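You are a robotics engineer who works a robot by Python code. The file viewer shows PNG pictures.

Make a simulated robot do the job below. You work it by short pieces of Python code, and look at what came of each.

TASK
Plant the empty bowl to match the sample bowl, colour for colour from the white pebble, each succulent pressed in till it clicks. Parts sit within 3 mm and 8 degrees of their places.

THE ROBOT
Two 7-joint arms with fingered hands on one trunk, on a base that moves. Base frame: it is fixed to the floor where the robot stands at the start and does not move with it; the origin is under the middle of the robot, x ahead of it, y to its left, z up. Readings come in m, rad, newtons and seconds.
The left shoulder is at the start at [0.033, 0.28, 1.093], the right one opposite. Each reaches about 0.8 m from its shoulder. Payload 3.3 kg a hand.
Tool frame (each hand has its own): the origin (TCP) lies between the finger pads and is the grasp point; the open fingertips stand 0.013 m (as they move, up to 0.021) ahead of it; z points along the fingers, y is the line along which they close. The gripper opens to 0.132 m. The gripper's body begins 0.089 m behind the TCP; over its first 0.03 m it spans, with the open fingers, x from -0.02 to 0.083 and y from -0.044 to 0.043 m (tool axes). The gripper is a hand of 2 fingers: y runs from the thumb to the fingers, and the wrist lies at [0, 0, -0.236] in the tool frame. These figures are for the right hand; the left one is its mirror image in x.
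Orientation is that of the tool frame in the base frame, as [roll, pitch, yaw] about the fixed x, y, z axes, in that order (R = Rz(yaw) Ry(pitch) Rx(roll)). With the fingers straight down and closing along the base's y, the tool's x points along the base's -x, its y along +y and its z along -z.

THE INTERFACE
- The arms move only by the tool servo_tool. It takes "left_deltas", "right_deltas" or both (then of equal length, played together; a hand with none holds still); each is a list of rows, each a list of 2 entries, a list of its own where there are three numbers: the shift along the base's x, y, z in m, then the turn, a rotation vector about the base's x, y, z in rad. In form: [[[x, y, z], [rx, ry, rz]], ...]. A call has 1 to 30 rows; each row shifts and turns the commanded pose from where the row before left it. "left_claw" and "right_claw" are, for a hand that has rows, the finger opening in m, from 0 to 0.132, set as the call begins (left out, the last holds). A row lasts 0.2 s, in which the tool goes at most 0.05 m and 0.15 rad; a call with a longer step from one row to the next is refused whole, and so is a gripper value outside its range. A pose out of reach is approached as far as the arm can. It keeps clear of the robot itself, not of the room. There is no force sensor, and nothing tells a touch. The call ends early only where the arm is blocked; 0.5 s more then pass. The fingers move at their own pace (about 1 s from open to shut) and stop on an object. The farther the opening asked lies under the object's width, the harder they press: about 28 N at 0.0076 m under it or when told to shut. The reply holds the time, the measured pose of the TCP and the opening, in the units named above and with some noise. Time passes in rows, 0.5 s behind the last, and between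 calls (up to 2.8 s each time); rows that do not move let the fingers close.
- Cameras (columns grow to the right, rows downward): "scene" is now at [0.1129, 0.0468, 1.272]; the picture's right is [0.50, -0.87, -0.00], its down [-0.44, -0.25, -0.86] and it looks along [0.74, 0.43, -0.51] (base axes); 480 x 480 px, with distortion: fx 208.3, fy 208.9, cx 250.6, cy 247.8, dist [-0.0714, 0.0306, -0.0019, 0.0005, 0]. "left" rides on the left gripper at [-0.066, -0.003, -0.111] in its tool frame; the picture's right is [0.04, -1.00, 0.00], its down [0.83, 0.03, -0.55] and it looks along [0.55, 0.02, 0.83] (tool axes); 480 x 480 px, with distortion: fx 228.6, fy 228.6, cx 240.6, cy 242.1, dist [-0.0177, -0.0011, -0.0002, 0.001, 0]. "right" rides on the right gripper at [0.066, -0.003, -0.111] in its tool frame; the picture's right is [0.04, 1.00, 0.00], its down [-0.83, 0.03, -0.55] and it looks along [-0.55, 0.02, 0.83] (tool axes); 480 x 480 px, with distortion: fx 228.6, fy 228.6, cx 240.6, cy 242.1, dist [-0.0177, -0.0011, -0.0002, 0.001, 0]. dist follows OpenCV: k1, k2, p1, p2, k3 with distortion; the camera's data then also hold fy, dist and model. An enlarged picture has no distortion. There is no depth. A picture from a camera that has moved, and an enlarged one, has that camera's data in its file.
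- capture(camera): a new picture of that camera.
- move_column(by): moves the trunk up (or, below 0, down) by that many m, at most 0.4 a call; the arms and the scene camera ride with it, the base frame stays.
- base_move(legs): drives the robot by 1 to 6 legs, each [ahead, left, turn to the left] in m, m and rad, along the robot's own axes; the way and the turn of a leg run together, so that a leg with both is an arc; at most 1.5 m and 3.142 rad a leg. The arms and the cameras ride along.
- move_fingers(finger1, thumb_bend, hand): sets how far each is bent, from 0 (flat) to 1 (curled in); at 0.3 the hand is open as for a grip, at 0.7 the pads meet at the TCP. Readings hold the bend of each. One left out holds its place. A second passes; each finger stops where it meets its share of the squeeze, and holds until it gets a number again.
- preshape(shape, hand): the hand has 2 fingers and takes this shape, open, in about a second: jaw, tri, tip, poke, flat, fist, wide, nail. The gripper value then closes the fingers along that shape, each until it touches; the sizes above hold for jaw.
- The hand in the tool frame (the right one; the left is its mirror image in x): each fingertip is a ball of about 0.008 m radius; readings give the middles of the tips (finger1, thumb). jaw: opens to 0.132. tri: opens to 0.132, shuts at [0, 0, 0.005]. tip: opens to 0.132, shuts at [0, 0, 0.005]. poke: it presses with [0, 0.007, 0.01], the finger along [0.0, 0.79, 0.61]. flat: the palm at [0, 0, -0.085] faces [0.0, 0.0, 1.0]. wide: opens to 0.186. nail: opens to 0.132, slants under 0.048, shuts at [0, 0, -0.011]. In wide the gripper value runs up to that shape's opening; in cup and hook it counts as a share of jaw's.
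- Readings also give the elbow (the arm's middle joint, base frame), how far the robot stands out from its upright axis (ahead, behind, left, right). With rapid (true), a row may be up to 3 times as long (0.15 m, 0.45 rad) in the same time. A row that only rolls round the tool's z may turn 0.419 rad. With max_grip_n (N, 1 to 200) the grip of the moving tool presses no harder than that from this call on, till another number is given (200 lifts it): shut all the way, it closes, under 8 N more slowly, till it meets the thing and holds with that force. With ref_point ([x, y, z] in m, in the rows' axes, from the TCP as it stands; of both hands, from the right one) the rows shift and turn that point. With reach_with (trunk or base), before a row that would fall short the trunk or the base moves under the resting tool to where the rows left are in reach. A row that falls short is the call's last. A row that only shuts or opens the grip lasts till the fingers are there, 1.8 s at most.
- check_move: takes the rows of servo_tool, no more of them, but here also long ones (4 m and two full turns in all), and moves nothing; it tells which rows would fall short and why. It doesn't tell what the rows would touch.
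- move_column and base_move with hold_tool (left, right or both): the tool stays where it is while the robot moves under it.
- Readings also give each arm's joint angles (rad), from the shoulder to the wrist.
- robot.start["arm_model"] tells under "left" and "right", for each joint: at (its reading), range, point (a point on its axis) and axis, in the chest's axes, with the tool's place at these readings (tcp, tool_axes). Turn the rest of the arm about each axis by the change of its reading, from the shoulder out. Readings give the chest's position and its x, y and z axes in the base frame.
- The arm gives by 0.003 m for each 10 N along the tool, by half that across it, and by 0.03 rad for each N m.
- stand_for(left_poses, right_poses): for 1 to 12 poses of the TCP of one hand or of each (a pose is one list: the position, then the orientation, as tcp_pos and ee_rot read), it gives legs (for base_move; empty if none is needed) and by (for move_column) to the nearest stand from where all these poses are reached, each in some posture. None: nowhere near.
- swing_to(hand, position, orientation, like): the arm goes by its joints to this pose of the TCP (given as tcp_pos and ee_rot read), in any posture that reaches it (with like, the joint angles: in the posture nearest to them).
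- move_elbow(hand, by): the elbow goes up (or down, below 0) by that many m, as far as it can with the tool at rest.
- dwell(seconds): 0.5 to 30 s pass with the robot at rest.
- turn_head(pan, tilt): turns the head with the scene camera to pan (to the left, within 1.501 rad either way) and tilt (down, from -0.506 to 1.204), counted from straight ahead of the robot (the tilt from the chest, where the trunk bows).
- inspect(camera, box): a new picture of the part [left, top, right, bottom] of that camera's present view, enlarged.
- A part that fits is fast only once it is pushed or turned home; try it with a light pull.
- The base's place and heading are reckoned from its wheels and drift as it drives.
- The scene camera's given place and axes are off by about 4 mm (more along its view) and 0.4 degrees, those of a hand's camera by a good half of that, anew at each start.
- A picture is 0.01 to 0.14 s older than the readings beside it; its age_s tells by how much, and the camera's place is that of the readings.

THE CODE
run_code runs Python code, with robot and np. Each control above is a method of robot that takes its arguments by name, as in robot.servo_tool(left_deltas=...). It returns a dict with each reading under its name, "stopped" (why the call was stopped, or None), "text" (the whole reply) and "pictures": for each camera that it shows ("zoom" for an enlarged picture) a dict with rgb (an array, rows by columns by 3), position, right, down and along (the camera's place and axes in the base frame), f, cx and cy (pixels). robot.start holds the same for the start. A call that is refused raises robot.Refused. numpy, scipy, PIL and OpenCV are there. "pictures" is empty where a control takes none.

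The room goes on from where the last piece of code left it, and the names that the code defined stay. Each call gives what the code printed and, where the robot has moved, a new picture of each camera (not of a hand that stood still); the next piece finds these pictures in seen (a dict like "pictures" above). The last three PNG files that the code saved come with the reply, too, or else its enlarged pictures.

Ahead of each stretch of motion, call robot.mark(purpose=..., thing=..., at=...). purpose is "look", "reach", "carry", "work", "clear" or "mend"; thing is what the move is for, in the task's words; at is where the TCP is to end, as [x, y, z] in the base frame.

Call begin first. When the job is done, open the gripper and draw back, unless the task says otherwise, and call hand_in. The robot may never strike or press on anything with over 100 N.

Request:
begin()

```text
The code runs in /workdir/runs/start0.
time: 0.0
left_tcp_pos: [0.2849, 0.1974, 1.0755]
left_ee_rot: [3.141, -0.002, -3.14]
left_width: 0.1321
left_shape: jaw
left_bend: [0.3, 0.3]
left_fingertips: [[0.0002, 0.074, 0.0053], [-0.0009, -0.075, 0.0052]]
left_joint angles: [2.754, 0.429, -1.833, 1.934, -1.459, 1.021, -1.719]
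left_elbow: [0.1601, 0.3792, 1.3418]
right_tcp_pos: [0.3417, -0.0526, 1.0942]
right_ee_rot: [-3.141, -0.002, -3.139]
right_width: 0.1319
right_shape: jaw
right_bend: [0.3, 0.3]
right_fingertips: [[-0.0002, 0.0741, 0.0049], [-0.0001, -0.0741, 0.0049]]
right_joint angles: [2.724, -0.194, -2.053, 1.21, -1.464, 1.23, 1.18]
right_elbow: [0.1743, -0.2002, 1.3353]
trunk travel left (down, up): [-0.375, 0.386]
robot x, y, heading: [-0.004, -0.0035, -0.002]
stands out: [0.388, 0.28, 0.44, 0.34]
chest position: [0.0167, 0.002, 1.0936]
chest axes: [[0.9978, -0.0001, -0.0665], [0.0, 1.0, -0.001], [0.0665, 0.001, 0.9978]]
head pan, tilt: [0.522, 0.534]
at 0 s; pictures: scene, right, left
```

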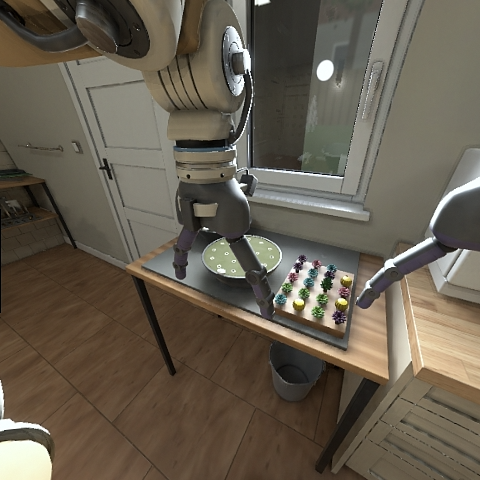

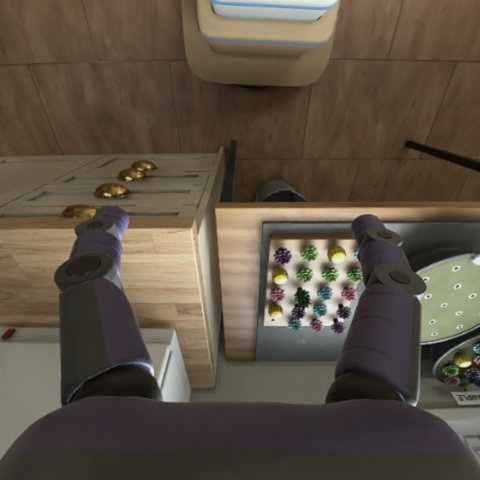

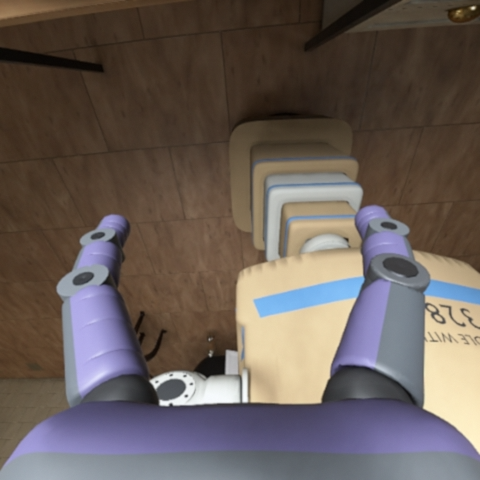

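```python
import pprint
print(robot.start.keys())
pprint.pprint(robot.start['arm_model'])
for k,v in robot.start['pictures'].items():
    print(k, {a:b for a,b in v.items() if a!='rgb'})
r1=robot.inspect(camera='scene',box=[190,210,370,350])
r2=robot.inspect(camera='right',box=[250,220,400,350])
r3=robot.inspect(camera='right',box=[380,240,480,420])
for r in (r1,r2,r3):
    print(r['text'])
    print({a:(b if a!='rgb' else b.shape) for a,b in r['pictures']['zoom'].items()})
```

```text
dict_keys(['stopped', 'text', 'time', 'left_tcp_pos', 'left_ee_rot', 'left_width', 'left_shape', 'left_bend', 'left_fingertips', 'left_joint angles', 'left_elbow', 'right_tcp_pos', 'right_ee_rot', 'right_width', 'right_shape', 'right_bend', 'right_fingertips', 'right_joint angles', 'right_elbow', 'trunk travel left (down, up)', 'robot x, y, heading', 'stands out', 'chest position', 'chest axes', 'head pan, tilt', 'pictures', 'arm_model'])
{'left': {'at': [2.755, 0.4297, -1.83312, 1.93365, -1.45979, 1.02137, -1.71915],
          'axis': [[0.0001, -1.0, -0.001],
                   [-0.9273, -0.0004, 0.3743],
                   [-0.3402, -0.4158, -0.8434],
                   [0.8551, 0.2363, -0.4614],
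                   [-0.4569, -0.077, -0.8862],
                   [-0.1488, 0.9888, -0.0093],
                   [-0.0683, -0.0009, 0.9977]],
          'point': [[0.0166, 0.2131, 0.001],
                    [0.0166, 0.2791, 0.0011],
                    [0.0463, 0.3155, 0.0747],
                    [0.1267, 0.3753, 0.2545],
                    [0.1882, 0.1857, 0.2712],
                    [0.2503, 0.1947, 0.2384],
                    [0.254, 0.1948, 0.1836]],
          'range': [[-1.15192, 2.96706],
                    [-0.40143, 2.56563],
                    [-2.56563, 2.56563],
                    [0.03491, 2.51327],
                    [-1.46608, 1.46608],
                    [-2.00713, 2.00713],
                    [-3.00197, 3.00197]],
          'slides': [False, False, False, False, False, False, False],
          'tcp': [0.2664, 0.195, 0.0026],
          'tool_axes': [[-0.9977, -0.0012, -0.0683],
                        [-0.0013, 1.0, 0.0009],
                        [0.0683, 0.0009, -0.9977]]},
 'right': {'at': [2.72428,
                  -0.1946,
                  -2.05233,
                  1.20882,
                  -1.46451,
                  1.23046,
                  1.18054],
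           'axis': [[0.0001, -1.0, -0.001],
                    [0.9154, 0.0005, -0.4025],
                    [0.3949, 0.1924, 0.8984],
                    [-0.8474, 0.4541, 0.2752],
                    [0.2436, -0.128, 0.9614],
                    [0.3792, 0.9249, 0.0271],
                    [0.0684, 0.0011, -0.9977]],
           'point': [[0.0166, -0.2152, 0.0006],
                     [0.0166, -0.2813, 0.0005],
                     [0.0511, -0.2645, 0.079],
                     [0.1417, -0.2006, 0.2524],
                     [0.242, -0.0297, 0.2792],
                     [0.3052, -0.055, 0.2598],
                     [0.3089, -0.0549, 0.205]],
           'range': [[-1.15192, 2.96706],
                     [-0.40143, 2.56563],
                     [-2.56563, 2.56563],
                     [0.03491, 2.51327],
                     [-1.46608, 1.46608],
                     [-2.00713, 2.00713],
                     [-3.00197, 3.00197]],
           'slides': [False, False, False, False, False, False, False],
           'tcp': [0.3214, -0.0547, 0.024],
           'tool_axes': [[-0.9977, -0.0003, -0.0684],
                         [-0.0004, 1.0, 0.0011],
                         [0.0684, 0.0011, -0.9977]]}}
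scene {'position': array([0.1129, 0.0468, 1.272 ]), 'right': array([ 4.990e-01, -8.666e-01, -7.000e-04]), 'down': array([-0.4439, -0.2549, -0.8591]), 'along': array([ 0.7443,  0.429 , -0.5119]), 'f': 208.3, 'cx': 250.6, 'cy': 247.8, 'fy': 208.9, 'dist': array([-0.0714,  0.0306, -0.0019,  0.0005,  0.    ]), 'model': 'radial', 'age_s': 0.034}
right {'position': array([ 0.2759, -0.0551,  1.2035]), 'right': array([-0.0399,  0.9993, -0.0013]), 'down': array([0.8331, 0.034 , 0.5521]), 'along': array([ 0.5518,  0.021 , -0.8337]), 'f': 228.6, 'cx': 240.6, 'cy': 242.1, 'fy': 228.6, 'dist': array([-0.0177, -0.0011, -0.0002,  0.001 ,  0.    ]), 'model': 'radial', 'age_s': 0.056}
left {'position': array([0.3523, 0.1952, 1.184 ]), 'right': array([-3.960e-02, -9.992e-01,  6.000e-04]), 'down': array([-0.833 ,  0.0333,  0.5522]), 'along': array([-0.5517,  0.0214, -0.8337]), 'f': 228.6, 'cx': 240.6, 'cy': 242.1, 'fy': 228.6, 'dist': array([-0.0177, -0.0011, -0.0002,  0.001 ,  0.    ]), 'model': 'radial', 'age_s': 0.029}
2.59 times; it has an f, cx and cy of its own
{'position': array([0.1129, 0.0468, 1.272 ]), 'right': array([ 4.990e-01, -8.666e-01, -7.000e-04]), 'down': array([-0.4439, -0.2549, -0.8591]), 'along': array([ 0.7443,  0.429 , -0.5119]), 'f': 539.1, 'cx': 160.5, 'cy': 152.8, 'age_s': 0.034, 'rgb': (480, 480, 3)}
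3.16 times; it has an f, cx and cy of its own
{'position': array([ 0.2759, -0.0551,  1.2035]), 'right': array([-0.0399,  0.9993, -0.0013]), 'down': array([0.8331, 0.034 , 0.5521]), 'along': array([ 0.5518,  0.021 , -0.8337]), 'f': 722.7, 'cx': -29.7, 'cy': 102.3, 'age_s': 0.056, 'rgb': (480, 480, 3)}
2.58 times; it has an f, cx and cy of its own
{'position': array([ 0.2759, -0.0551,  1.2035]), 'right': array([-0.0399,  0.9993, -0.0013]), 'down': array([0.8331, 0.034 , 0.5521]), 'along': array([ 0.5518,  0.021 , -0.8337]), 'f': 588.8, 'cx': -184.0, 'cy': 5.2, 'age_s': 0.056, 'rgb': (480, 480, 3)}
at 0 s; pictures: 002_zoom.png, 003_zoom.png, 004_zoom.png
```

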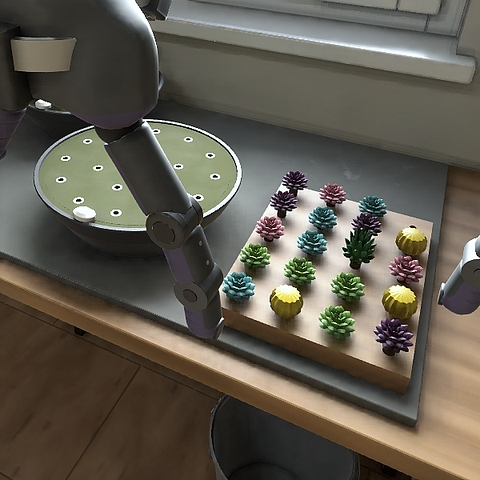

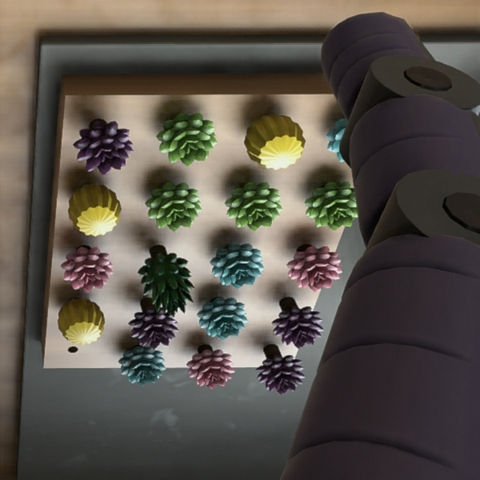

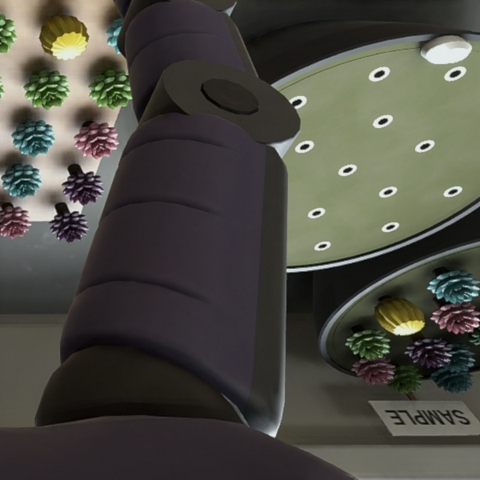

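```python
import cv2
from PIL import Image, ImageDraw
from scipy.spatial.transform import Rotation as Rot
def camR(p): return np.array([p['right'],p['down'],p['along']],float).T
def ray(p,uv):
    uv=np.array(uv,float)
    fy=p.get('fy',p['f'])
    if 'dist' in p and p['dist'] is not None:
        K=np.array([[p['f'],0,p['cx']],[0,fy,p['cy']],[0,0,1]])
        n=cv2.undistortPoints(uv.reshape(1,1,2),K,np.array(p['dist'],float)).ravel()
    else:
        n=np.array([(uv[0]-p['cx'])/p['f'],(uv[1]-p['cy'])/fy])
    d=camR(p)@np.array([n[0],n[1],1.]); return d/np.linalg.norm(d)
def proj(p,X):
    X=np.atleast_2d(np.array(X,float))
    c=(X-np.array(p['position']))@camR(p)
    fy=p.get('fy',p['f'])
    K=np.array([[p['f'],0,p['cx']],[0,fy,p['cy']],[0,0,1]])
    d=np.array(p['dist'],float) if 'dist' in p and p['dist'] is not None else np.zeros(5)
    o,_=cv2.projectPoints(c,np.zeros(3),np.zeros(3),K,d)
    return o.reshape(-1,2)
def onz(p,uv,z):
    d=ray(p,uv); o=np.array(p['position']); return o+d*(z-o[2])/d[2]
def tri(obs):
    A=np.zeros((3,3));b=np.zeros(3)
    for p,uv in obs:
        d=ray(p,uv);M=np.eye(3)-np.outer(d,d);A+=M;b+=M@np.array(p['position'])
    X=np.linalg.solve(A,b)
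    return X,[np.round(np.linalg.norm(proj(p,X)[0]-uv),1) for p,uv in obs]
np.set_printoptions(precision=4,suppress=True,linewidth=160)
s0=r1['pictures']['zoom'];a0=r2['pictures']['zoom'];b0=r3['pictures']['zoom']
print('pebble',tri([(s0,(84,212)),(b0,(447,47))]))
print('purple near right',tri([(s0,(394,334)),(a0,(103,147))]))
print('green',tri([(s0,(337,320)),(a0,(187,139))]))
print('yellow',tri([(s0,(288,295)),(a0,(283,152))]))
print('teal far',tri([(s0,(372,205)),(a0,(142,366))]))
print('purple far',tri([(s0,(294,180)),(a0,(281,374))]))
print('tray corner',tri([(s0,(411,378)),(a0,(65,95))]))
print('tray corner far',tri([(s0,(433,222)),(a0,(44,367))]))
print('mat corner',tri([(s0,(417,421)),(a0,(40,43))]))
```

```text
pebble (array([0.4967, 0.3689, 0.8971]), [np.float64(1.7), np.float64(3.5)])
purple near right (array([0.5264, 0.0313, 0.8654]), [np.float64(1.6), np.float64(2.3)])
green (array([0.5253, 0.0828, 0.8565]), [np.float64(1.3), np.float64(1.9)])
yellow (array([0.5205, 0.1333, 0.8709]), [np.float64(2.4), np.float64(4.1)])
teal far (array([0.7341, 0.0915, 0.8603]), [np.float64(0.4), np.float64(0.7)])
purple far (array([0.7327, 0.1946, 0.8653]), [np.float64(0.3), np.float64(0.5)])
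tray corner (array([0.5052, 0.0085, 0.8425]), [np.float64(2.8), np.float64(3.7)])
tray corner far (array([0.7451, 0.0191, 0.8545]), [np.float64(1.0), np.float64(1.6)])
mat corner (array([ 0.4875, -0.0057,  0.8121]), [np.float64(3.0), np.float64(3.6)])
at 0 s; pictures: none, as the robot has not moved
```

```python
r4=robot.inspect(camera='scene',box=[120,200,280,360])
r5=robot.inspect(camera='right',box=[400,330,480,410])
r6=robot.inspect(camera='scene',box=[220,300,400,480])
P=robot.start['pictures']
L=P['left'];R_=P['right'];S=P['scene']
for nm,uv in [('base front left',(232,125)),('base front right',(352,122)),('base mid',(290,115))]:
    print(nm,onz(L,uv,0.2),onz(L,uv,0.3))
for nm,uv in [('bf l',(328,75)),('bf r',(190,78)),('mid',(260,87))]:
    print(nm,onz(R_,uv,0.2),onz(R_,uv,0.3))
print('table legs',onz(L,(102,68),0),onz(L,(306,48),0),onz(R_,(407,145),0),onz(R_,(234,142),0),onz(S,(172,374),0),onz(S,(320,470),0))
print('bucket',onz(S,(292,390),0),onz(R_,(280,180),0.0),onz(R_,(280,180),0.25))
print('table edge',onz(S,(127,267),0.8),onz(S,(388,380),0.8),onz(R_,(216,203),0.8),onz(R_,(470,200),0.8))
print('counter', onz(R_,(195,228),0.9),onz(R_,(0,230),0.9),onz(S,(413,377),0.9), onz(R_,(222,148),0.0))
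```

```text
base front left [0.2453 0.2324 0.2   ] [0.2562 0.2286 0.3   ]
base front right [ 0.2388 -0.2302  0.2   ] [ 0.2503 -0.187   0.3   ]
base mid [0.2709 0.0108 0.2   ] [0.2792 0.0296 0.3   ]
bf l [0.2115 0.2532 0.2   ] [0.2179 0.2225 0.3   ]
bf r [ 0.2404 -0.2404  0.2   ] [ 0.2439 -0.2219  0.3   ]
mid [0.2581 0.0135 0.2   ] [0.2599 0.0066 0.3   ]
table legs [0.4645 0.7712 0.    ] [ 0.4919 -0.0729  0.    ] [0.4606 0.7777 0.    ] [ 0.485  -0.0809  0.    ] [0.4426 0.7838 0.    ] [ 0.4784 -0.0889  0.    ]
bucket [0.7209 0.1285 0.    ] [0.6652 0.1701 0.    ] [0.5843 0.1233 0.25  ]
table edge [0.4304 0.7884 0.8   ] [ 0.4594 -0.0998  0.8   ] [ 0.4557 -0.0953  0.8   ] [0.4285 0.3899 0.8   ]
counter [ 0.4537 -0.1183  0.9   ] [ 0.4695 -0.4283  0.9   ] [ 0.413  -0.1069  0.9   ] [ 0.5152 -0.1399  0.    ]
at 0 s; pictures: 005_zoom.png, 006_zoom.png, 007_zoom.png
```

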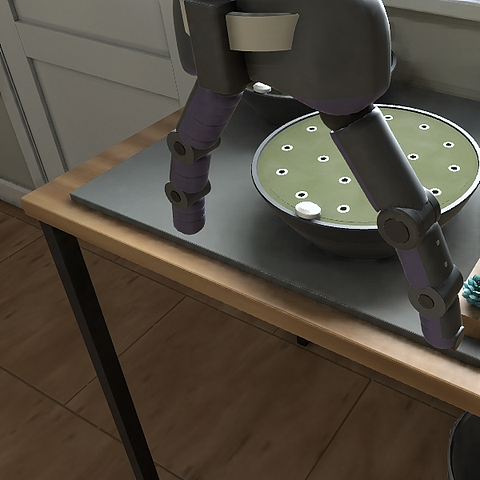

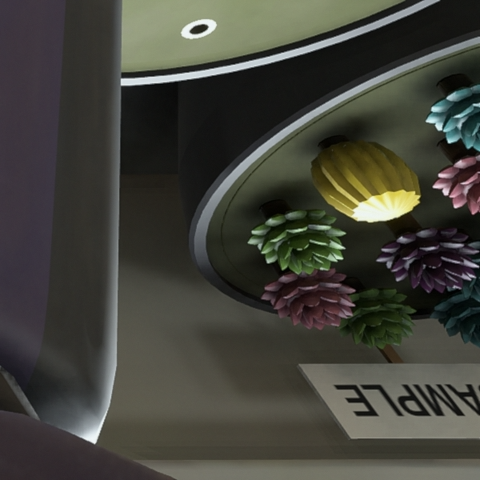

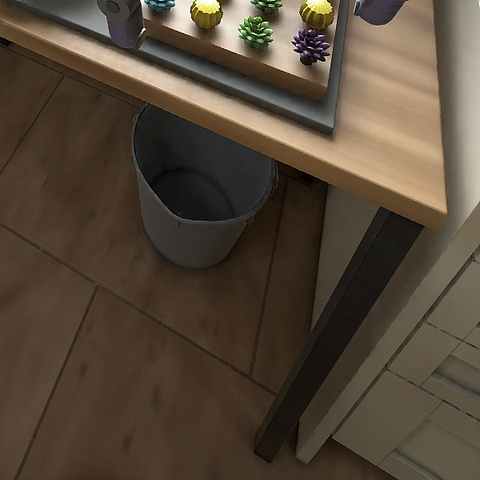

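```python
c1=robot.inspect(camera='left',box=[210,100,390,280])
c2=robot.inspect(camera='right',box=[170,0,350,180])
zl=c1['pictures']['zoom'];zr=c2['pictures']['zoom']
def poses(yaw):
    pts=[(0.525,0.03,0.86),(0.735,0.09,0.86),(0.735,0.195,0.86),(0.525,0.19,0.86),(0.52,0.37,0.91),(0.70,0.40,0.91),(0.61,0.48,0.91),(0.61,0.29,0.91),(0.67,0.46,0.97)]
    return [list(p)+[np.pi,0,yaw] for p in pts]
for h,yaw in (('right',np.pi),('right',np.pi+0.78),('left',0),('left',-0.78)):
    try:
        r=robot.stand_for(**{h+'_poses':poses(yaw)})
        print(h,yaw,r['text'])
    except Exception as e: print(h,e)
bz=r6['pictures']['zoom']
for uv in [(140,180),(180,218),(240,217),(275,190),(275,165),(133,140)]:
    print([onz(bz,uv,z) for z in (0.25,0.3)])
for uv in [(147,240),(190,268),(235,252)]:
    print(onz(bz,uv,0))
```

```text
right 3.141592653589793 legs: [[0.15, 0.45, 0.0], [0.0, 0.0, 0.524]]
by: 0.1
right 3.9215926535897934 legs: [[0.3, 0.375, 0.0], [0.0, 0.0, 0.262]]
by: 0.2
left 0 legs: [[0.15, 0.0, 0.0], [0.0, 0.0, -0.524]]
by: 0.1
left -0.78 legs: [[0.15, 0.0, 0.0], [0.0, 0.0, -0.524]]
by: 0.1
[array([0.6459, 0.2312, 0.25  ]), array([0.6199, 0.2221, 0.3   ])]
[array([0.6209, 0.141 , 0.25  ]), array([0.5961, 0.1364, 0.3   ])]
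[array([0.6762, 0.0482, 0.25  ]), array([0.6487, 0.0481, 0.3   ])]
[array([0.7553, 0.0044, 0.25  ]), array([0.7239, 0.0064, 0.3   ])]
[array([0.8033, 0.015 , 0.25  ]), array([0.7695, 0.0166, 0.3   ])]
[array([0.7114, 0.2768, 0.25  ]), array([0.6821, 0.2656, 0.3   ])]
[0.6682 0.21   0.    ]
[0.6651 0.1114 0.    ]
[0.7405 0.0387 0.    ]
at 0 s; pictures: scene, 008_zoom.png, 009_zoom.png
```

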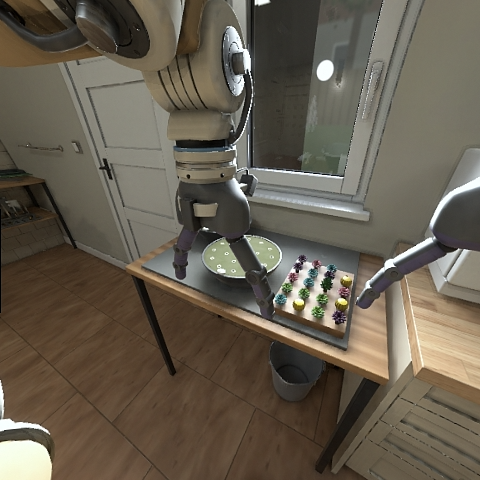

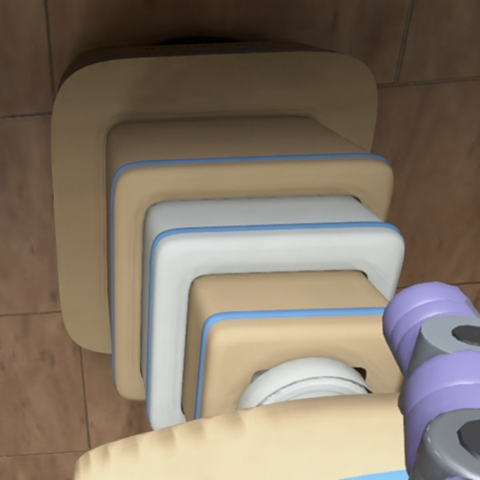

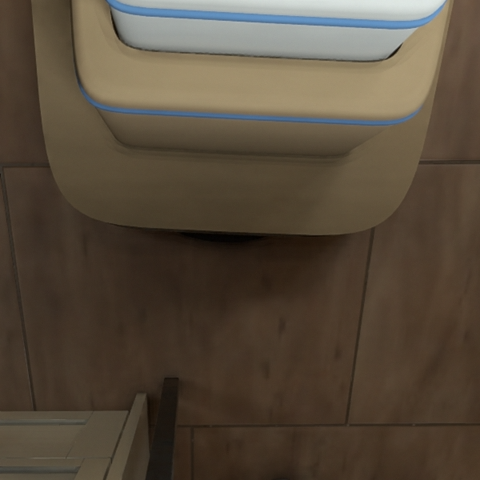

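```python
print('tan L',tri([(zl,(118,168)),(zr,(415,112))]),'tan R',tri([(zl,(385,160)),(zr,(88,100))]))
print('white L',tri([(zl,(155,238)),(zr,(437,14))]),'white R',tri([(zl,(398,229)),(zr,(112,6))]))
print('base L',tri([(zl,(68,78)),(zr,(395,212))]),'base R',tri([(zl,(366,62)),(zr,(75,205))]))
for z in (0.7,0.75,0.8): print(z,onz(zl,(207,322),z),onz(zl,(300,311),z))
for z in (0.9,0.95,1.0): print(z,onz(L,(240,275),z),onz(L,(340,250),z),onz(L,(470,270),z))
AM=robot.start['arm_model']
def fk_chest(h,q,all_=False):
    m=AM[h];T=np.eye(4);pts=[]
    for i in range(7):
        a=np.array(m['axis'][i]);a/=np.linalg.norm(a);p=np.array(m['point'][i])
        pts.append(T[:3,:3]@p+T[:3,3])
        Ri=Rot.from_rotvec(a*(q[i]-m['at'][i])).as_matrix()
        Ti=np.eye(4);Ti[:3,:3]=Ri;Ti[:3,3]=p-Ri@p
        T=T@Ti
    pos=T[:3,:3]@np.array(m['tcp'])+T[:3,3]
    Rm=T[:3,:3]@np.array(m['tool_axes']).T
    return (pos,Rm,np.array(pts)) if all_ else (pos,Rm)
st=robot.start
Cp=np.array(st['chest position']);CR=np.array(st['chest axes']).T
for h in ('left','right'):
    p,Rm,pts=fk_chest(h,st[h+'_joint angles'],True)
    print(h,Cp+CR@p,st[h+'_tcp_pos'],Rot.from_matrix(CR@Rm).as_euler('xyz'))
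    print((CR@pts.T).T+Cp)
    for q4 in (0.035,0.3,0.6,0.9,1.2):
        q=np.array(st[h+'_joint angles']);q[3]=q4
        _,_,pts=fk_chest(h,q,True);print(q4,np.linalg.norm(pts[5]-pts[1]))
```

```text
tan L (array([0.1581, 0.1591, 0.4367]), [np.float64(3.4), np.float64(5.5)]) tan R (array([ 0.16  , -0.1585,  0.4442]), [np.float64(0.5), np.float64(0.8)])
white L (array([0.1199, 0.1259, 0.567 ]), [np.float64(1.1), np.float64(2.3)]) white R (array([ 0.1297, -0.1181,  0.5904]), [np.float64(0.2), np.float64(0.4)])
base L (array([0.2281, 0.2206, 0.2101]), [np.float64(5.3), np.float64(6.6)]) base R (array([ 0.2334, -0.2174,  0.1919]), [np.float64(2.6), np.float64(2.9)])
0.7 [0.0898 0.0913 0.7   ] [0.0976 0.0087 0.7   ]
0.75 [0.1169 0.102  0.75  ] [0.1239 0.028  0.75  ]
0.8 [0.144  0.1127 0.8   ] [0.1502 0.0472 0.8   ]
0.9 [0.0994 0.2061 0.9   ] [0.1438 0.0512 0.9   ] [ 0.0938 -0.1743  0.9   ]
0.95 [0.1439 0.2041 0.95  ] [0.1805 0.0766 0.95  ] [ 0.1393 -0.1092  0.95  ]
1.0 [0.1885 0.2022 1.    ] [0.2172 0.1019 1.    ] [ 0.1848 -0.0442  1.    ]
left [0.2827 0.1968 1.0779] [0.2849, 0.1974, 1.0755] [ 3.1411  0.0012 -3.1415]
[[0.0333 0.2151 1.0933]
 [0.0333 0.2811 1.0933]
 [0.0679 0.3175 1.1647]
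 [0.1603 0.3773 1.3387]
 [0.2227 0.1877 1.3512]
 [0.2825 0.1966 1.3143]
 [0.2825 0.1967 1.2594]]
0.035 0.5029908120255727
0.3 0.505092435611255
0.6 0.49730106011586483
0.9 0.4789103328167538
1.2 0.45040244804888735
right [ 0.3391 -0.0531  1.096 ] [0.3417, -0.0526, 1.0942] [-3.1409  0.0017 -3.1407]
[[ 0.0333 -0.2132  1.0933]
 [ 0.0333 -0.2793  1.0933]
 [ 0.073  -0.2625  1.1693]
 [ 0.175  -0.1985  1.3362]
 [ 0.2769 -0.0277  1.3559]
 [ 0.3387 -0.053   1.3324]
 [ 0.3387 -0.053   1.2774]]
0.035 0.5026374184299887
0.3 0.5047494580934291
0.6 0.49698087708239286
0.9 0.47862426294333077
1.2 0.45016145384182593
at 0 s; pictures: none, as the robot has not moved
```

```python
from scipy.optimize import least_squares
def Rdown(yaw): return Rot.from_euler('xyz',[np.pi,0,yaw]).as_matrix()
def ik(h,pc,Rc,q0,w=0.003):
    rg=np.array(AM[h]['range']);mid=rg.mean(1);half=(rg[:,1]-rg[:,0])/2
    def f(q):
        p,Rm=fk_chest(h,q)
        return np.r_[p-pc,0.2*Rot.from_matrix(Rm@Rc.T).as_rotvec(),w*((q-mid)/half)**3]
    s=least_squares(f,np.clip(q0,rg[:,0]+1e-3,rg[:,1]-1e-3),bounds=(rg[:,0],rg[:,1]),max_nfev=60)
    q=s.x
    return q,np.linalg.norm(s.fun[:6]),np.min(np.minimum(q-rg[:,0],rg[:,1]-q))
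pts=[(0.525,0.03,0.86),(0.525,0.19,0.86),(0.525,0.19,0.98),(0.735,0.09,0.86),(0.735,0.195,0.86),(0.735,0.09,0.98),(0.52,0.37,0.91),(0.70,0.42,0.91),(0.62,0.48,0.91),(0.61,0.29,0.91),(0.69,0.45,0.98)]
q0=np.array(st['right_joint angles'])
def evalstand(bx,by,hd,dz,verbose=False):
    Rb=Rot.from_euler('z',hd).as_matrix()
    C=np.array([bx,by,dz])+Rb@(Cp-[-0.004,-0.0035,0]);RC=Rb@CR
    out=[]
    for p in pts:
        q,e,m=ik('right',RC.T@(np.array(p)-C),RC.T@Rdown(np.pi),q0)
        out.append((e,m))
        if verbose: print(p,q,round(e,4),round(m,2))
    o=np.array(out);return o[:,0].max(),o[:,1].min()
for stand in [(0.196,0.462,0.26),(0.15,0.45,0.524),(0.22,0.44,0.26),(0.18,0.43,0.4)]:
    for dz in (0,0.1,0.2):
        print(stand,dz,np.round(evalstand(*stand,dz),4))
evalstand(0.196,0.462,0.26,0.1,True)
```

```text
(0.196, 0.462, 0.26) 0 [0.0787 0.    ]
(0.196, 0.462, 0.26) 0.1 [0.0052 0.    ]
(0.196, 0.462, 0.26) 0.2 [0.0002 0.0151]
(0.15, 0.45, 0.524) 0 [0.1509 0.    ]
(0.15, 0.45, 0.524) 0.1 [0.0308 0.    ]
(0.15, 0.45, 0.524) 0.2 [0.0091 0.    ]
(0.22, 0.44, 0.26) 0 [0.0672 0.    ]
(0.22, 0.44, 0.26) 0.1 [0.0205 0.    ]
(0.22, 0.44, 0.26) 0.2 [0.0121 0.    ]
(0.18, 0.43, 0.4) 0 [0.0978 0.    ]
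(0.18, 0.43, 0.4) 0.1 [0.018 0.   ]
(0.18, 0.43, 0.4) 0.2 [0.0095 0.    ]
(0.525, 0.03, 0.86) [ 0.063   1.9844 -0.5956  2.2098 -0.8598  0.0162  0.7766] 0.0 0.3
(0.525, 0.19, 0.86) [ 1.9719  1.1091 -2.1665  2.4631 -1.2706 -0.1283  1.5499] 0.0001 0.05
(0.525, 0.19, 0.98) [ 2.7884  0.9546 -2.5656  2.5133 -1.1396  0.3931  1.5872] 0.0052 0.0
(0.735, 0.09, 0.86) [ 1.8535  0.9345 -2.1399  1.2326 -1.2401  0.2502  0.5628] 0.0 0.23
(0.735, 0.195, 0.86) [ 1.8551  0.7376 -2.1382  1.363  -1.1926  0.2436  0.8855] 0.0 0.27
(0.735, 0.09, 0.98) [ 2.281   0.8364 -2.4408  1.2682 -1.3559  0.5021  0.5607] 0.0001 0.11
(0.52, 0.37, 0.91) [ 2.086   0.3568 -2.0256  2.3051 -1.0816  0.1312  2.1433] 0.0001 0.21
(0.7, 0.42, 0.91) [ 1.9649  0.1505 -2.1596  1.2997 -1.1324  0.4546  1.413 ] 0.0 0.33
(0.62, 0.48, 0.91) [ 1.9982  0.035  -2.0679  1.5294 -1.1011  0.3827  1.754 ] 0.0 0.36
(0.61, 0.29, 0.91) [ 2.0917  0.671  -2.1343  2.0811 -1.1689  0.1823  1.6061] 0.0 0.3
(0.69, 0.45, 0.98) [ 2.1435  0.0388 -2.2093  1.2638 -1.1316  0.6649  1.468 ] 0.0001 0.33
at 0 s; pictures: none, as the robot has not moved
```

```python
res=[]
for hd in (0.0,0.15,0.3):
  for sx in (0.26,0.28):
    for sy in (0.16,0.2):
      for dz in (0.1,0.17):
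        bx=sx-0.037*np.cos(hd)-0.276*np.sin(hd);by=sy-0.037*np.sin(hd)+0.276*np.cos(hd)
        e,m=evalstand(bx,by,hd,dz)
        print(hd,sx,sy,dz,np.round([bx,by],3),round(e,4),round(m,2))
```

```text
0.0 0.26 0.16 0.1 [0.223 0.436] 0.0095 0.0
0.0 0.26 0.16 0.17 [0.223 0.436] 0.0097 0.0
0.0 0.26 0.2 0.1 [0.223 0.476] 0.0002 0.07
0.0 0.26 0.2 0.17 [0.223 0.476] 0.0002 0.08
0.0 0.28 0.16 0.1 [0.243 0.436] 0.0035 0.0
0.0 0.28 0.16 0.17 [0.243 0.436] 0.0033 0.0
0.0 0.28 0.2 0.1 [0.243 0.476] 0.0002 0.07
0.0 0.28 0.2 0.17 [0.243 0.476] 0.0001 0.08
0.15 0.26 0.16 0.1 [0.182 0.427] 0.0003 0.01
0.15 0.26 0.16 0.17 [0.182 0.427] 0.0003 0.04
0.15 0.26 0.2 0.1 [0.182 0.467] 0.0002 0.02
0.15 0.26 0.2 0.17 [0.182 0.467] 0.0002 0.18
0.15 0.28 0.16 0.1 [0.202 0.427] 0.0002 0.04
0.15 0.28 0.16 0.17 [0.202 0.427] 0.0002 0.09
0.15 0.28 0.2 0.1 [0.202 0.467] 0.0002 0.0
0.15 0.28 0.2 0.17 [0.202 0.467] 0.0001 0.08
0.3 0.26 0.16 0.1 [0.143 0.413] 0.0011 0.0
0.3 0.26 0.16 0.17 [0.143 0.413] 0.0003 0.04
0.3 0.26 0.2 0.1 [0.143 0.453] 0.0002 0.04
0.3 0.26 0.2 0.17 [0.143 0.453] 0.0001 0.15
0.3 0.28 0.16 0.1 [0.163 0.413] 0.0002 0.07
0.3 0.28 0.16 0.17 [0.163 0.413] 0.0002 0.09
0.3 0.28 0.2 0.1 [0.163 0.453] 0.0001 0.06
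0.3 0.28 0.2 0.17 [0.163 0.453] 0.0001 0.08
at 0 s; pictures: none, as the robot has not moved
```

```python
th=0.22;d=np.array([0.173,0.4645])
V=np.array([[np.sin(th)/th,-(1-np.cos(th))/th],[(1-np.cos(th))/th,np.sin(th)/th]])
a,l=np.linalg.solve(V,d);print(a,l)
robot.mark(purpose='reach',thing='succulents in the tray and the empty bowl',at=[0.517,0.489,1.094])
m1=robot.base_move(legs=[[float(a),float(l),th]])
print(m1['text'])
m2=robot.turn_head(pan=-0.55,tilt=0.88)
print(m2['text'])
```

```text
0.2233966698188013 0.44359500364643506
time: 3.3
left_tcp_pos: [0.4207, 0.724, 1.075]
left_ee_rot: [-3.14, -0.004, -2.942]
left_width: 0.1321
left_shape: jaw
left_bend: [0.3, 0.3]
left_fingertips: [[0.0002, 0.074, 0.0053], [-0.0009, -0.075, 0.0052]]
left_joint angles: [2.754, 0.431, -1.834, 1.932, -1.461, 1.023, -1.723]
left_elbow: [0.2629, 0.8738, 1.3413]
right_tcp_pos: [0.5251, 0.4887, 1.0933]
right_ee_rot: [-3.138, -0.005, -2.944]
right_width: 0.1319
right_shape: jaw
right_bend: [0.3, 0.3]
right_fingertips: [[-0.0002, 0.0741, 0.0049], [-0.0001, -0.0741, 0.0049]]
right_joint angles: [2.726, -0.199, -2.059, 1.204, -1.463, 1.237, 1.176]
right_elbow: [0.3876, 0.3127, 1.3333]
trunk travel left (down, up): [-0.375, 0.386]
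robot x, y, heading: [0.1778, 0.4739, 0.197]
stands out: [0.389, 0.3, 0.441, 0.34]
chest position: [0.1945, 0.4779, 1.0926]
chest axes: [[0.9785, 0.1951, -0.0667], [-0.1956, 0.9807, -0.0014], [0.0651, 0.0144, 0.9978]]
head pan, tilt: [0.522, 0.534]
time: 5.0
left_tcp_pos: [0.4206, 0.7219, 1.0753]
left_ee_rot: [-3.14, -0.003, -2.944]
left_width: 0.1321
left_shape: jaw
left_bend: [0.3, 0.3]
left_fingertips: [[0.0002, 0.074, 0.0053], [-0.0009, -0.075, 0.0052]]
left_joint angles: [2.754, 0.429, -1.834, 1.932, -1.461, 1.023, -1.723]
left_elbow: [0.2629, 0.8738, 1.3413]
right_tcp_pos: [0.5245, 0.4885, 1.0928]
right_ee_rot: [-3.139, -0.003, -2.944]
right_width: 0.1319
right_shape: jaw
right_bend: [0.3, 0.3]
right_fingertips: [[-0.0002, 0.0741, 0.0049], [-0.0001, -0.0741, 0.0049]]
right_joint angles: [2.726, -0.199, -2.058, 1.206, -1.464, 1.236, 1.176]
right_elbow: [0.3876, 0.3111, 1.3374]
trunk travel left (down, up): [-0.375, 0.386]
robot x, y, heading: [0.1777, 0.4736, 0.197]
stands out: [0.389, 0.3, 0.44, 0.34]
chest position: [0.1959, 0.4758, 1.0929]
chest axes: [[0.9786, 0.195, -0.0665], [-0.1955, 0.9807, -0.001], [0.065, 0.0139, 0.9978]]
head pan, tilt: [-0.55, 0.881]
at 5 s; pictures: scene, right, left
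```

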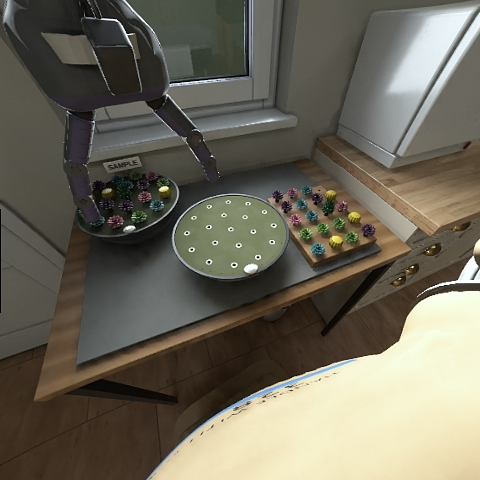

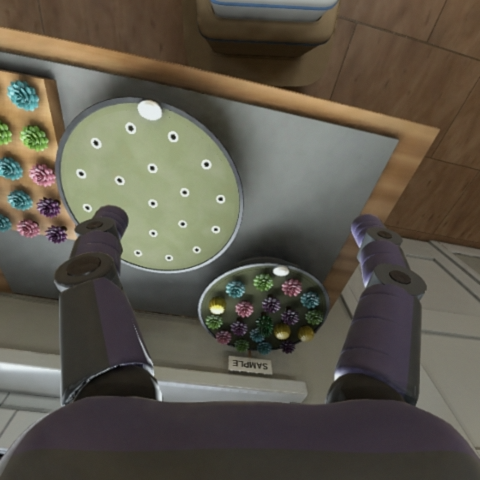

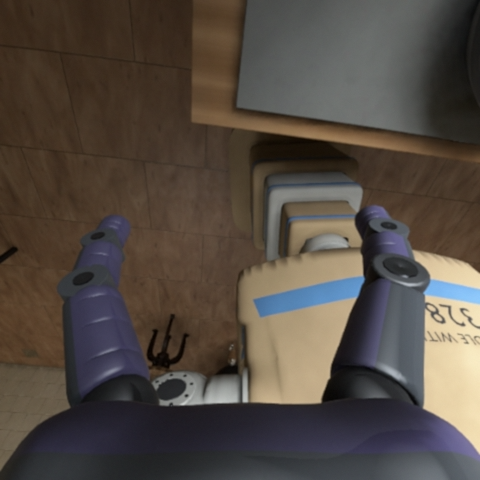

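```python
def zoom(cam,box):
    r=robot.inspect(camera=cam,box=[int(b) for b in box]);p=r['pictures']['zoom'];p['reading']={k:v for k,v in r.items() if k not in('pictures','text')};return p
def save(p,name,scale=2,gamma=1.0):
    im=p['rgb'] if isinstance(p,dict) else p
    if gamma!=1.0: im=(255*(im/255.)**gamma).astype(np.uint8)
    Image.fromarray(im).resize((int(im.shape[1]*scale),int(im.shape[0]*scale)),Image.BICUBIC).save(name)
A_full=dict(seen)
A_rs=zoom('right',[192,240,336,384]);A_ss=zoom('scene',[70,140,190,260])
A_rb=zoom('right',[50,88,250,288]);A_sb=zoom('scene',[165,170,297,302]);A_st=zoom('scene',[262,165,392,295])
save(A_rs['rgb'][::-1,::-1].copy(),'a.png',2,0.7);save(A_ss,'b.png',2,0.7);save(A_sb,'c.png',2)
```

```text
at 5 s; pictures: a.png, b.png, c.png
```

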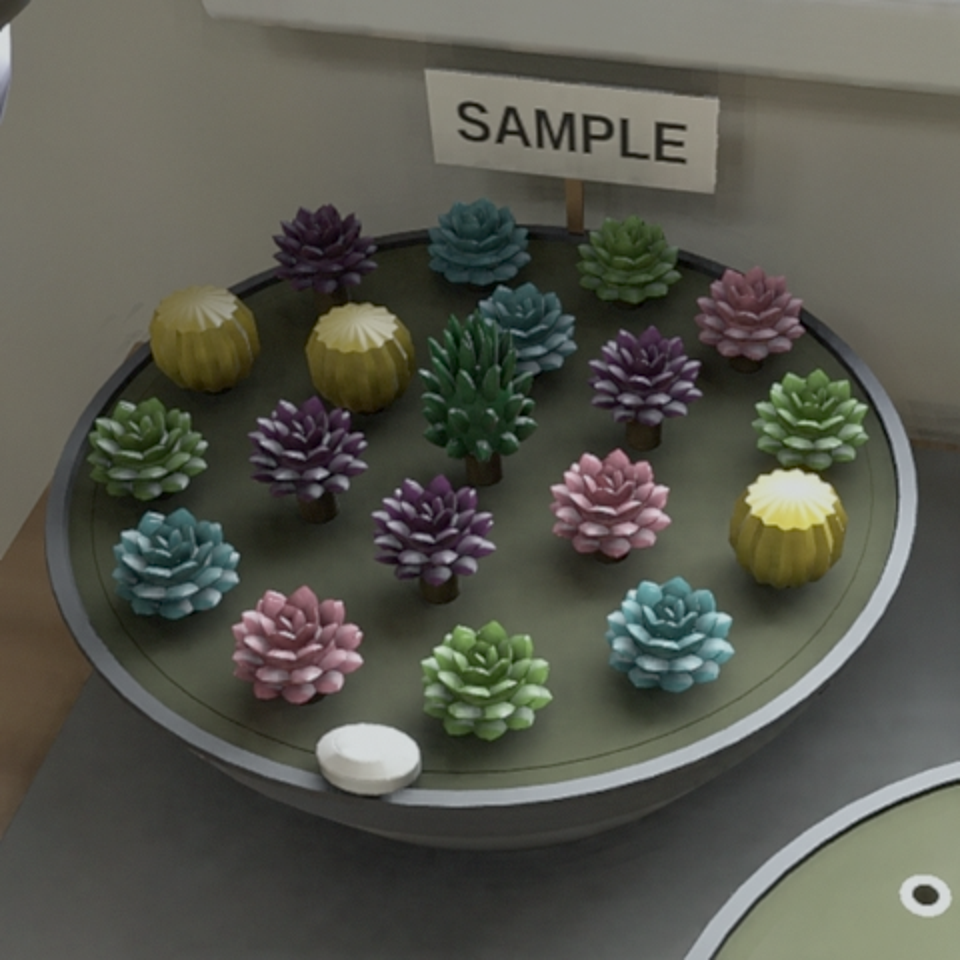

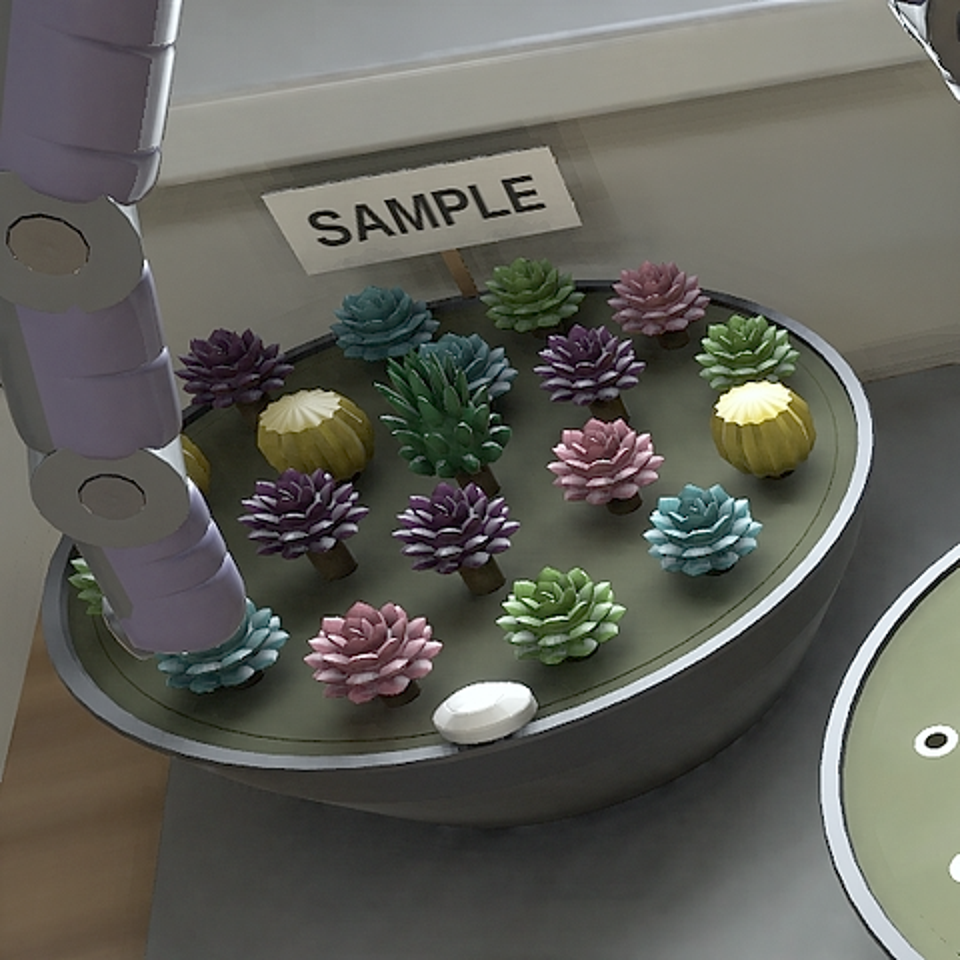

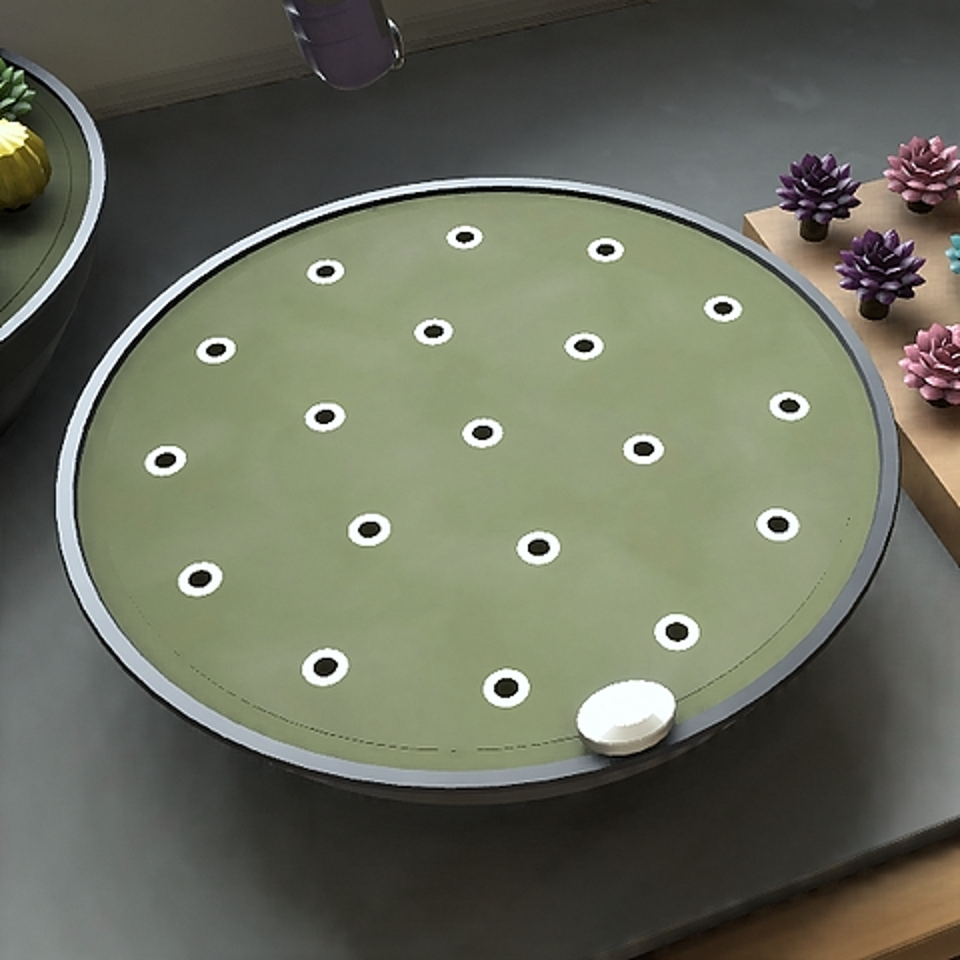

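```python
from scipy import ndimage as ndi
def find_holes(p,thr=None,minA=8):
    im=p['rgb'].astype(float);mn=im.min(2)
    bg=ndi.median_filter(mn,size=41) if False else cv2.medianBlur(mn.astype(np.uint8),51).astype(float)
    out=[]
    wh=(mn-bg)>(thr or 45)
    lab,n=ndi.label(wh)
    for i,sl in enumerate(ndi.find_objects(lab)):
        m=lab[sl]==i+1;f=ndi.binary_fill_holes(m);h=f&~m
        if h.sum()<minA or h.sum()<0.12*f.sum() or h.sum()>0.6*f.sum(): continue
        if im[sl][h].mean()>0.8*im[sl][m].mean(): continue
        yy,xx=np.nonzero(f);y2,x2=np.nonzero(h)
        if np.hypot(yy.mean()-y2.mean(),xx.mean()-x2.mean())>0.1*np.sqrt(f.sum()): continue
        out.append((xx.mean()+sl[1].start,yy.mean()+sl[0].start,f.sum(),h.sum(),x2.mean()+sl[1].start,y2.mean()+sl[0].start))
    return np.array(out)
hs=find_holes(A_sb);hr=find_holes(A_rb)
print(len(hs),len(hr))
Xs=np.array([onz(A_sb,h[:2],0.89) for h in hs]);Xr=np.array([onz(A_rb,h[:2],0.89) for h in hr])
TT=[]
for j,x in enumerate(Xr):
    i=np.argmin(np.linalg.norm(Xs-x,axis=1))
    X,e=tri([(A_sb,hs[i,:2]),(A_rb,hr[j,:2])]);TT.append(X);print(X,e,hr[j,2:4],hs[i,2:4])
save(A_rb,'a.png',2);save(A_st,'b.png',2)
print({k:v for k,v in A_rb.items() if k not in('rgb',)})
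```

```text
19 17
[0.5303 0.3458 0.8847] [np.float64(0.3), np.float64(0.4)] [524. 151.] [320.  87.]
[0.5277 0.3999 0.8858] [np.float64(0.7), np.float64(0.8)] [505. 141.] [352.  96.]
[0.5593 0.3001 0.8843] [np.float64(0.1), np.float64(0.1)] [489. 143.] [275.  79.]
[0.5521 0.4475 0.8871] [np.float64(0.9), np.float64(1.0)] [416. 116.] [339.  95.]
[0.5751 0.3749 0.8858] [np.float64(0.3), np.float64(0.3)] [413. 115.] [284.  78.]
[0.6074 0.2745 0.8837] [np.float64(0.1), np.float64(0.2)] [395. 114.] [219.  62.]
[0.6042 0.329  0.8851] [np.float64(0.0), np.float64(0.0)] [378. 106.] [234.  61.]
[0.5994 0.4228 0.887 ] [np.float64(0.4), np.float64(0.5)] [344.  97.] [271.  74.]
[0.5965 0.476  0.8883] [np.float64(0.7), np.float64(0.7)] [330.  88.] [293.  86.]
[0.6286 0.3771 0.8864] [np.float64(0.1), np.float64(0.0)] [316.  88.] [226.  62.]
[0.6617 0.2765 0.8835] [np.float64(0.4), np.float64(0.5)] [309.  81.] [184.  50.]
[0.6524 0.4249 0.8878] [np.float64(0.1), np.float64(0.1)] [266.  72.] [220.  58.]
[0.6493 0.4781 0.8891] [np.float64(0.4), np.float64(0.4)] [262.  68.] [246.  67.]
[0.6825 0.3792 0.8864] [np.float64(0.2), np.float64(0.1)] [246.  69.] [192.  54.]
[0.6969 0.4532 0.8885] [np.float64(0.0), np.float64(0.1)] [220.  55.] [202.  54.]
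[0.7304 0.3539 0.8857] [np.float64(0.5), np.float64(0.5)] [212.  55.] [161.  43.]
[0.7264 0.408  0.8876] [np.float64(0.4), np.float64(0.4)] [205.  54.] [177.  47.]
{'position': array([0.4601, 0.4733, 1.2053]), 'right': array([-0.2358,  0.9718, -0.001 ]), 'down': array([0.8101, 0.1972, 0.5523]), 'along': array([ 0.5369,  0.1295, -0.8336]), 'f': 535.0, 'cx': 458.0, 'cy': 370.1, 'age_s': 0.032, 'reading': {'stopped': None, '2.34 times; it has an f, cx and cy of its own': ''}}
at 5 s; pictures: a.png, b.png
```

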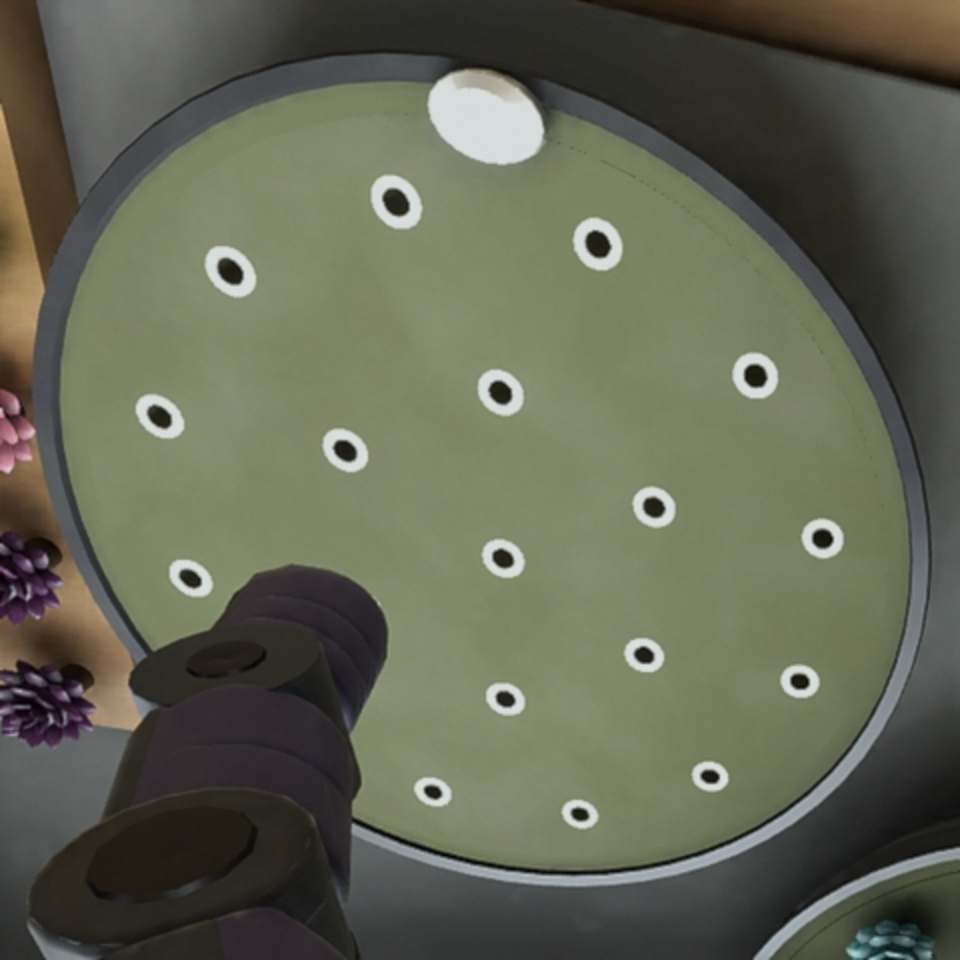

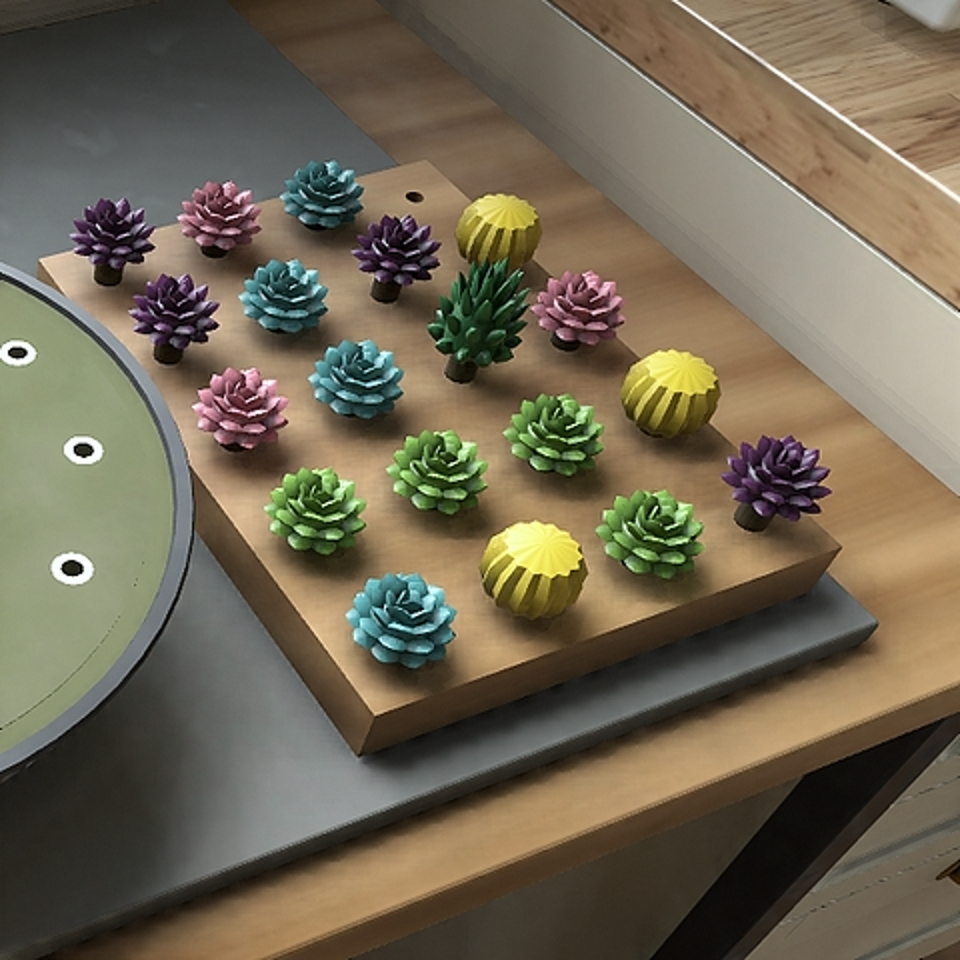

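```python
A_t1=zoom('scene',[262,175,342,255]);A_t2=zoom('scene',[305,195,385,275]);A_rt=zoom('right',[0,70,110,250])
A_s1=zoom('scene',[90,165,170,245]);A_s2=zoom('right',[222,258,302,338])
LOG={'A':m2}
robot.mark(purpose='reach',thing='succulents in the tray',at=[0.525,0.489,1.093])
m3=robot.move_column(by=0.17,hold_tool='right')
print(m3['text'])
LOG['B']=m3
```

```text
time: 8.1
left_tcp_pos: [0.4208, 0.7235, 1.247]
left_ee_rot: [-3.14, -0.003, -2.944]
left_width: 0.1321
left_shape: jaw
left_bend: [0.3, 0.3]
left_fingertips: [[0.0002, 0.074, 0.0053], [-0.0009, -0.075, 0.0052]]
left_joint angles: [2.695, 0.412, -1.868, 1.894, -1.459, 1.011, -1.761]
left_elbow: [0.2542, 0.8685, 1.5098]
right_tcp_pos: [0.5238, 0.4882, 1.0935]
right_ee_rot: [-3.139, -0.003, -2.944]
right_width: 0.1319
right_shape: jaw
right_bend: [0.3, 0.3]
right_fingertips: [[-0.0002, 0.0741, 0.0049], [-0.0001, -0.0741, 0.0049]]
right_joint angles: [2.194, -0.003, -1.82, 1.667, -1.258, 0.585, 1.686]
right_elbow: [0.4856, 0.2776, 1.4235]
trunk travel left (down, up): [-0.545, 0.216]
robot x, y, heading: [0.1777, 0.4736, 0.197]
stands out: [0.385, 0.3, 0.436, 0.336]
chest position: [0.1853, 0.4758, 1.2631]
chest axes: [[0.9806, 0.1954, -0.0145], [-0.1955, 0.9807, -0.0007], [0.014, 0.0035, 0.9999]]
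head pan, tilt: [-0.55, 0.881]
at 8 s; pictures: scene, left, 025_zoom.png, 026_zoom.png, 027_zoom.png
```

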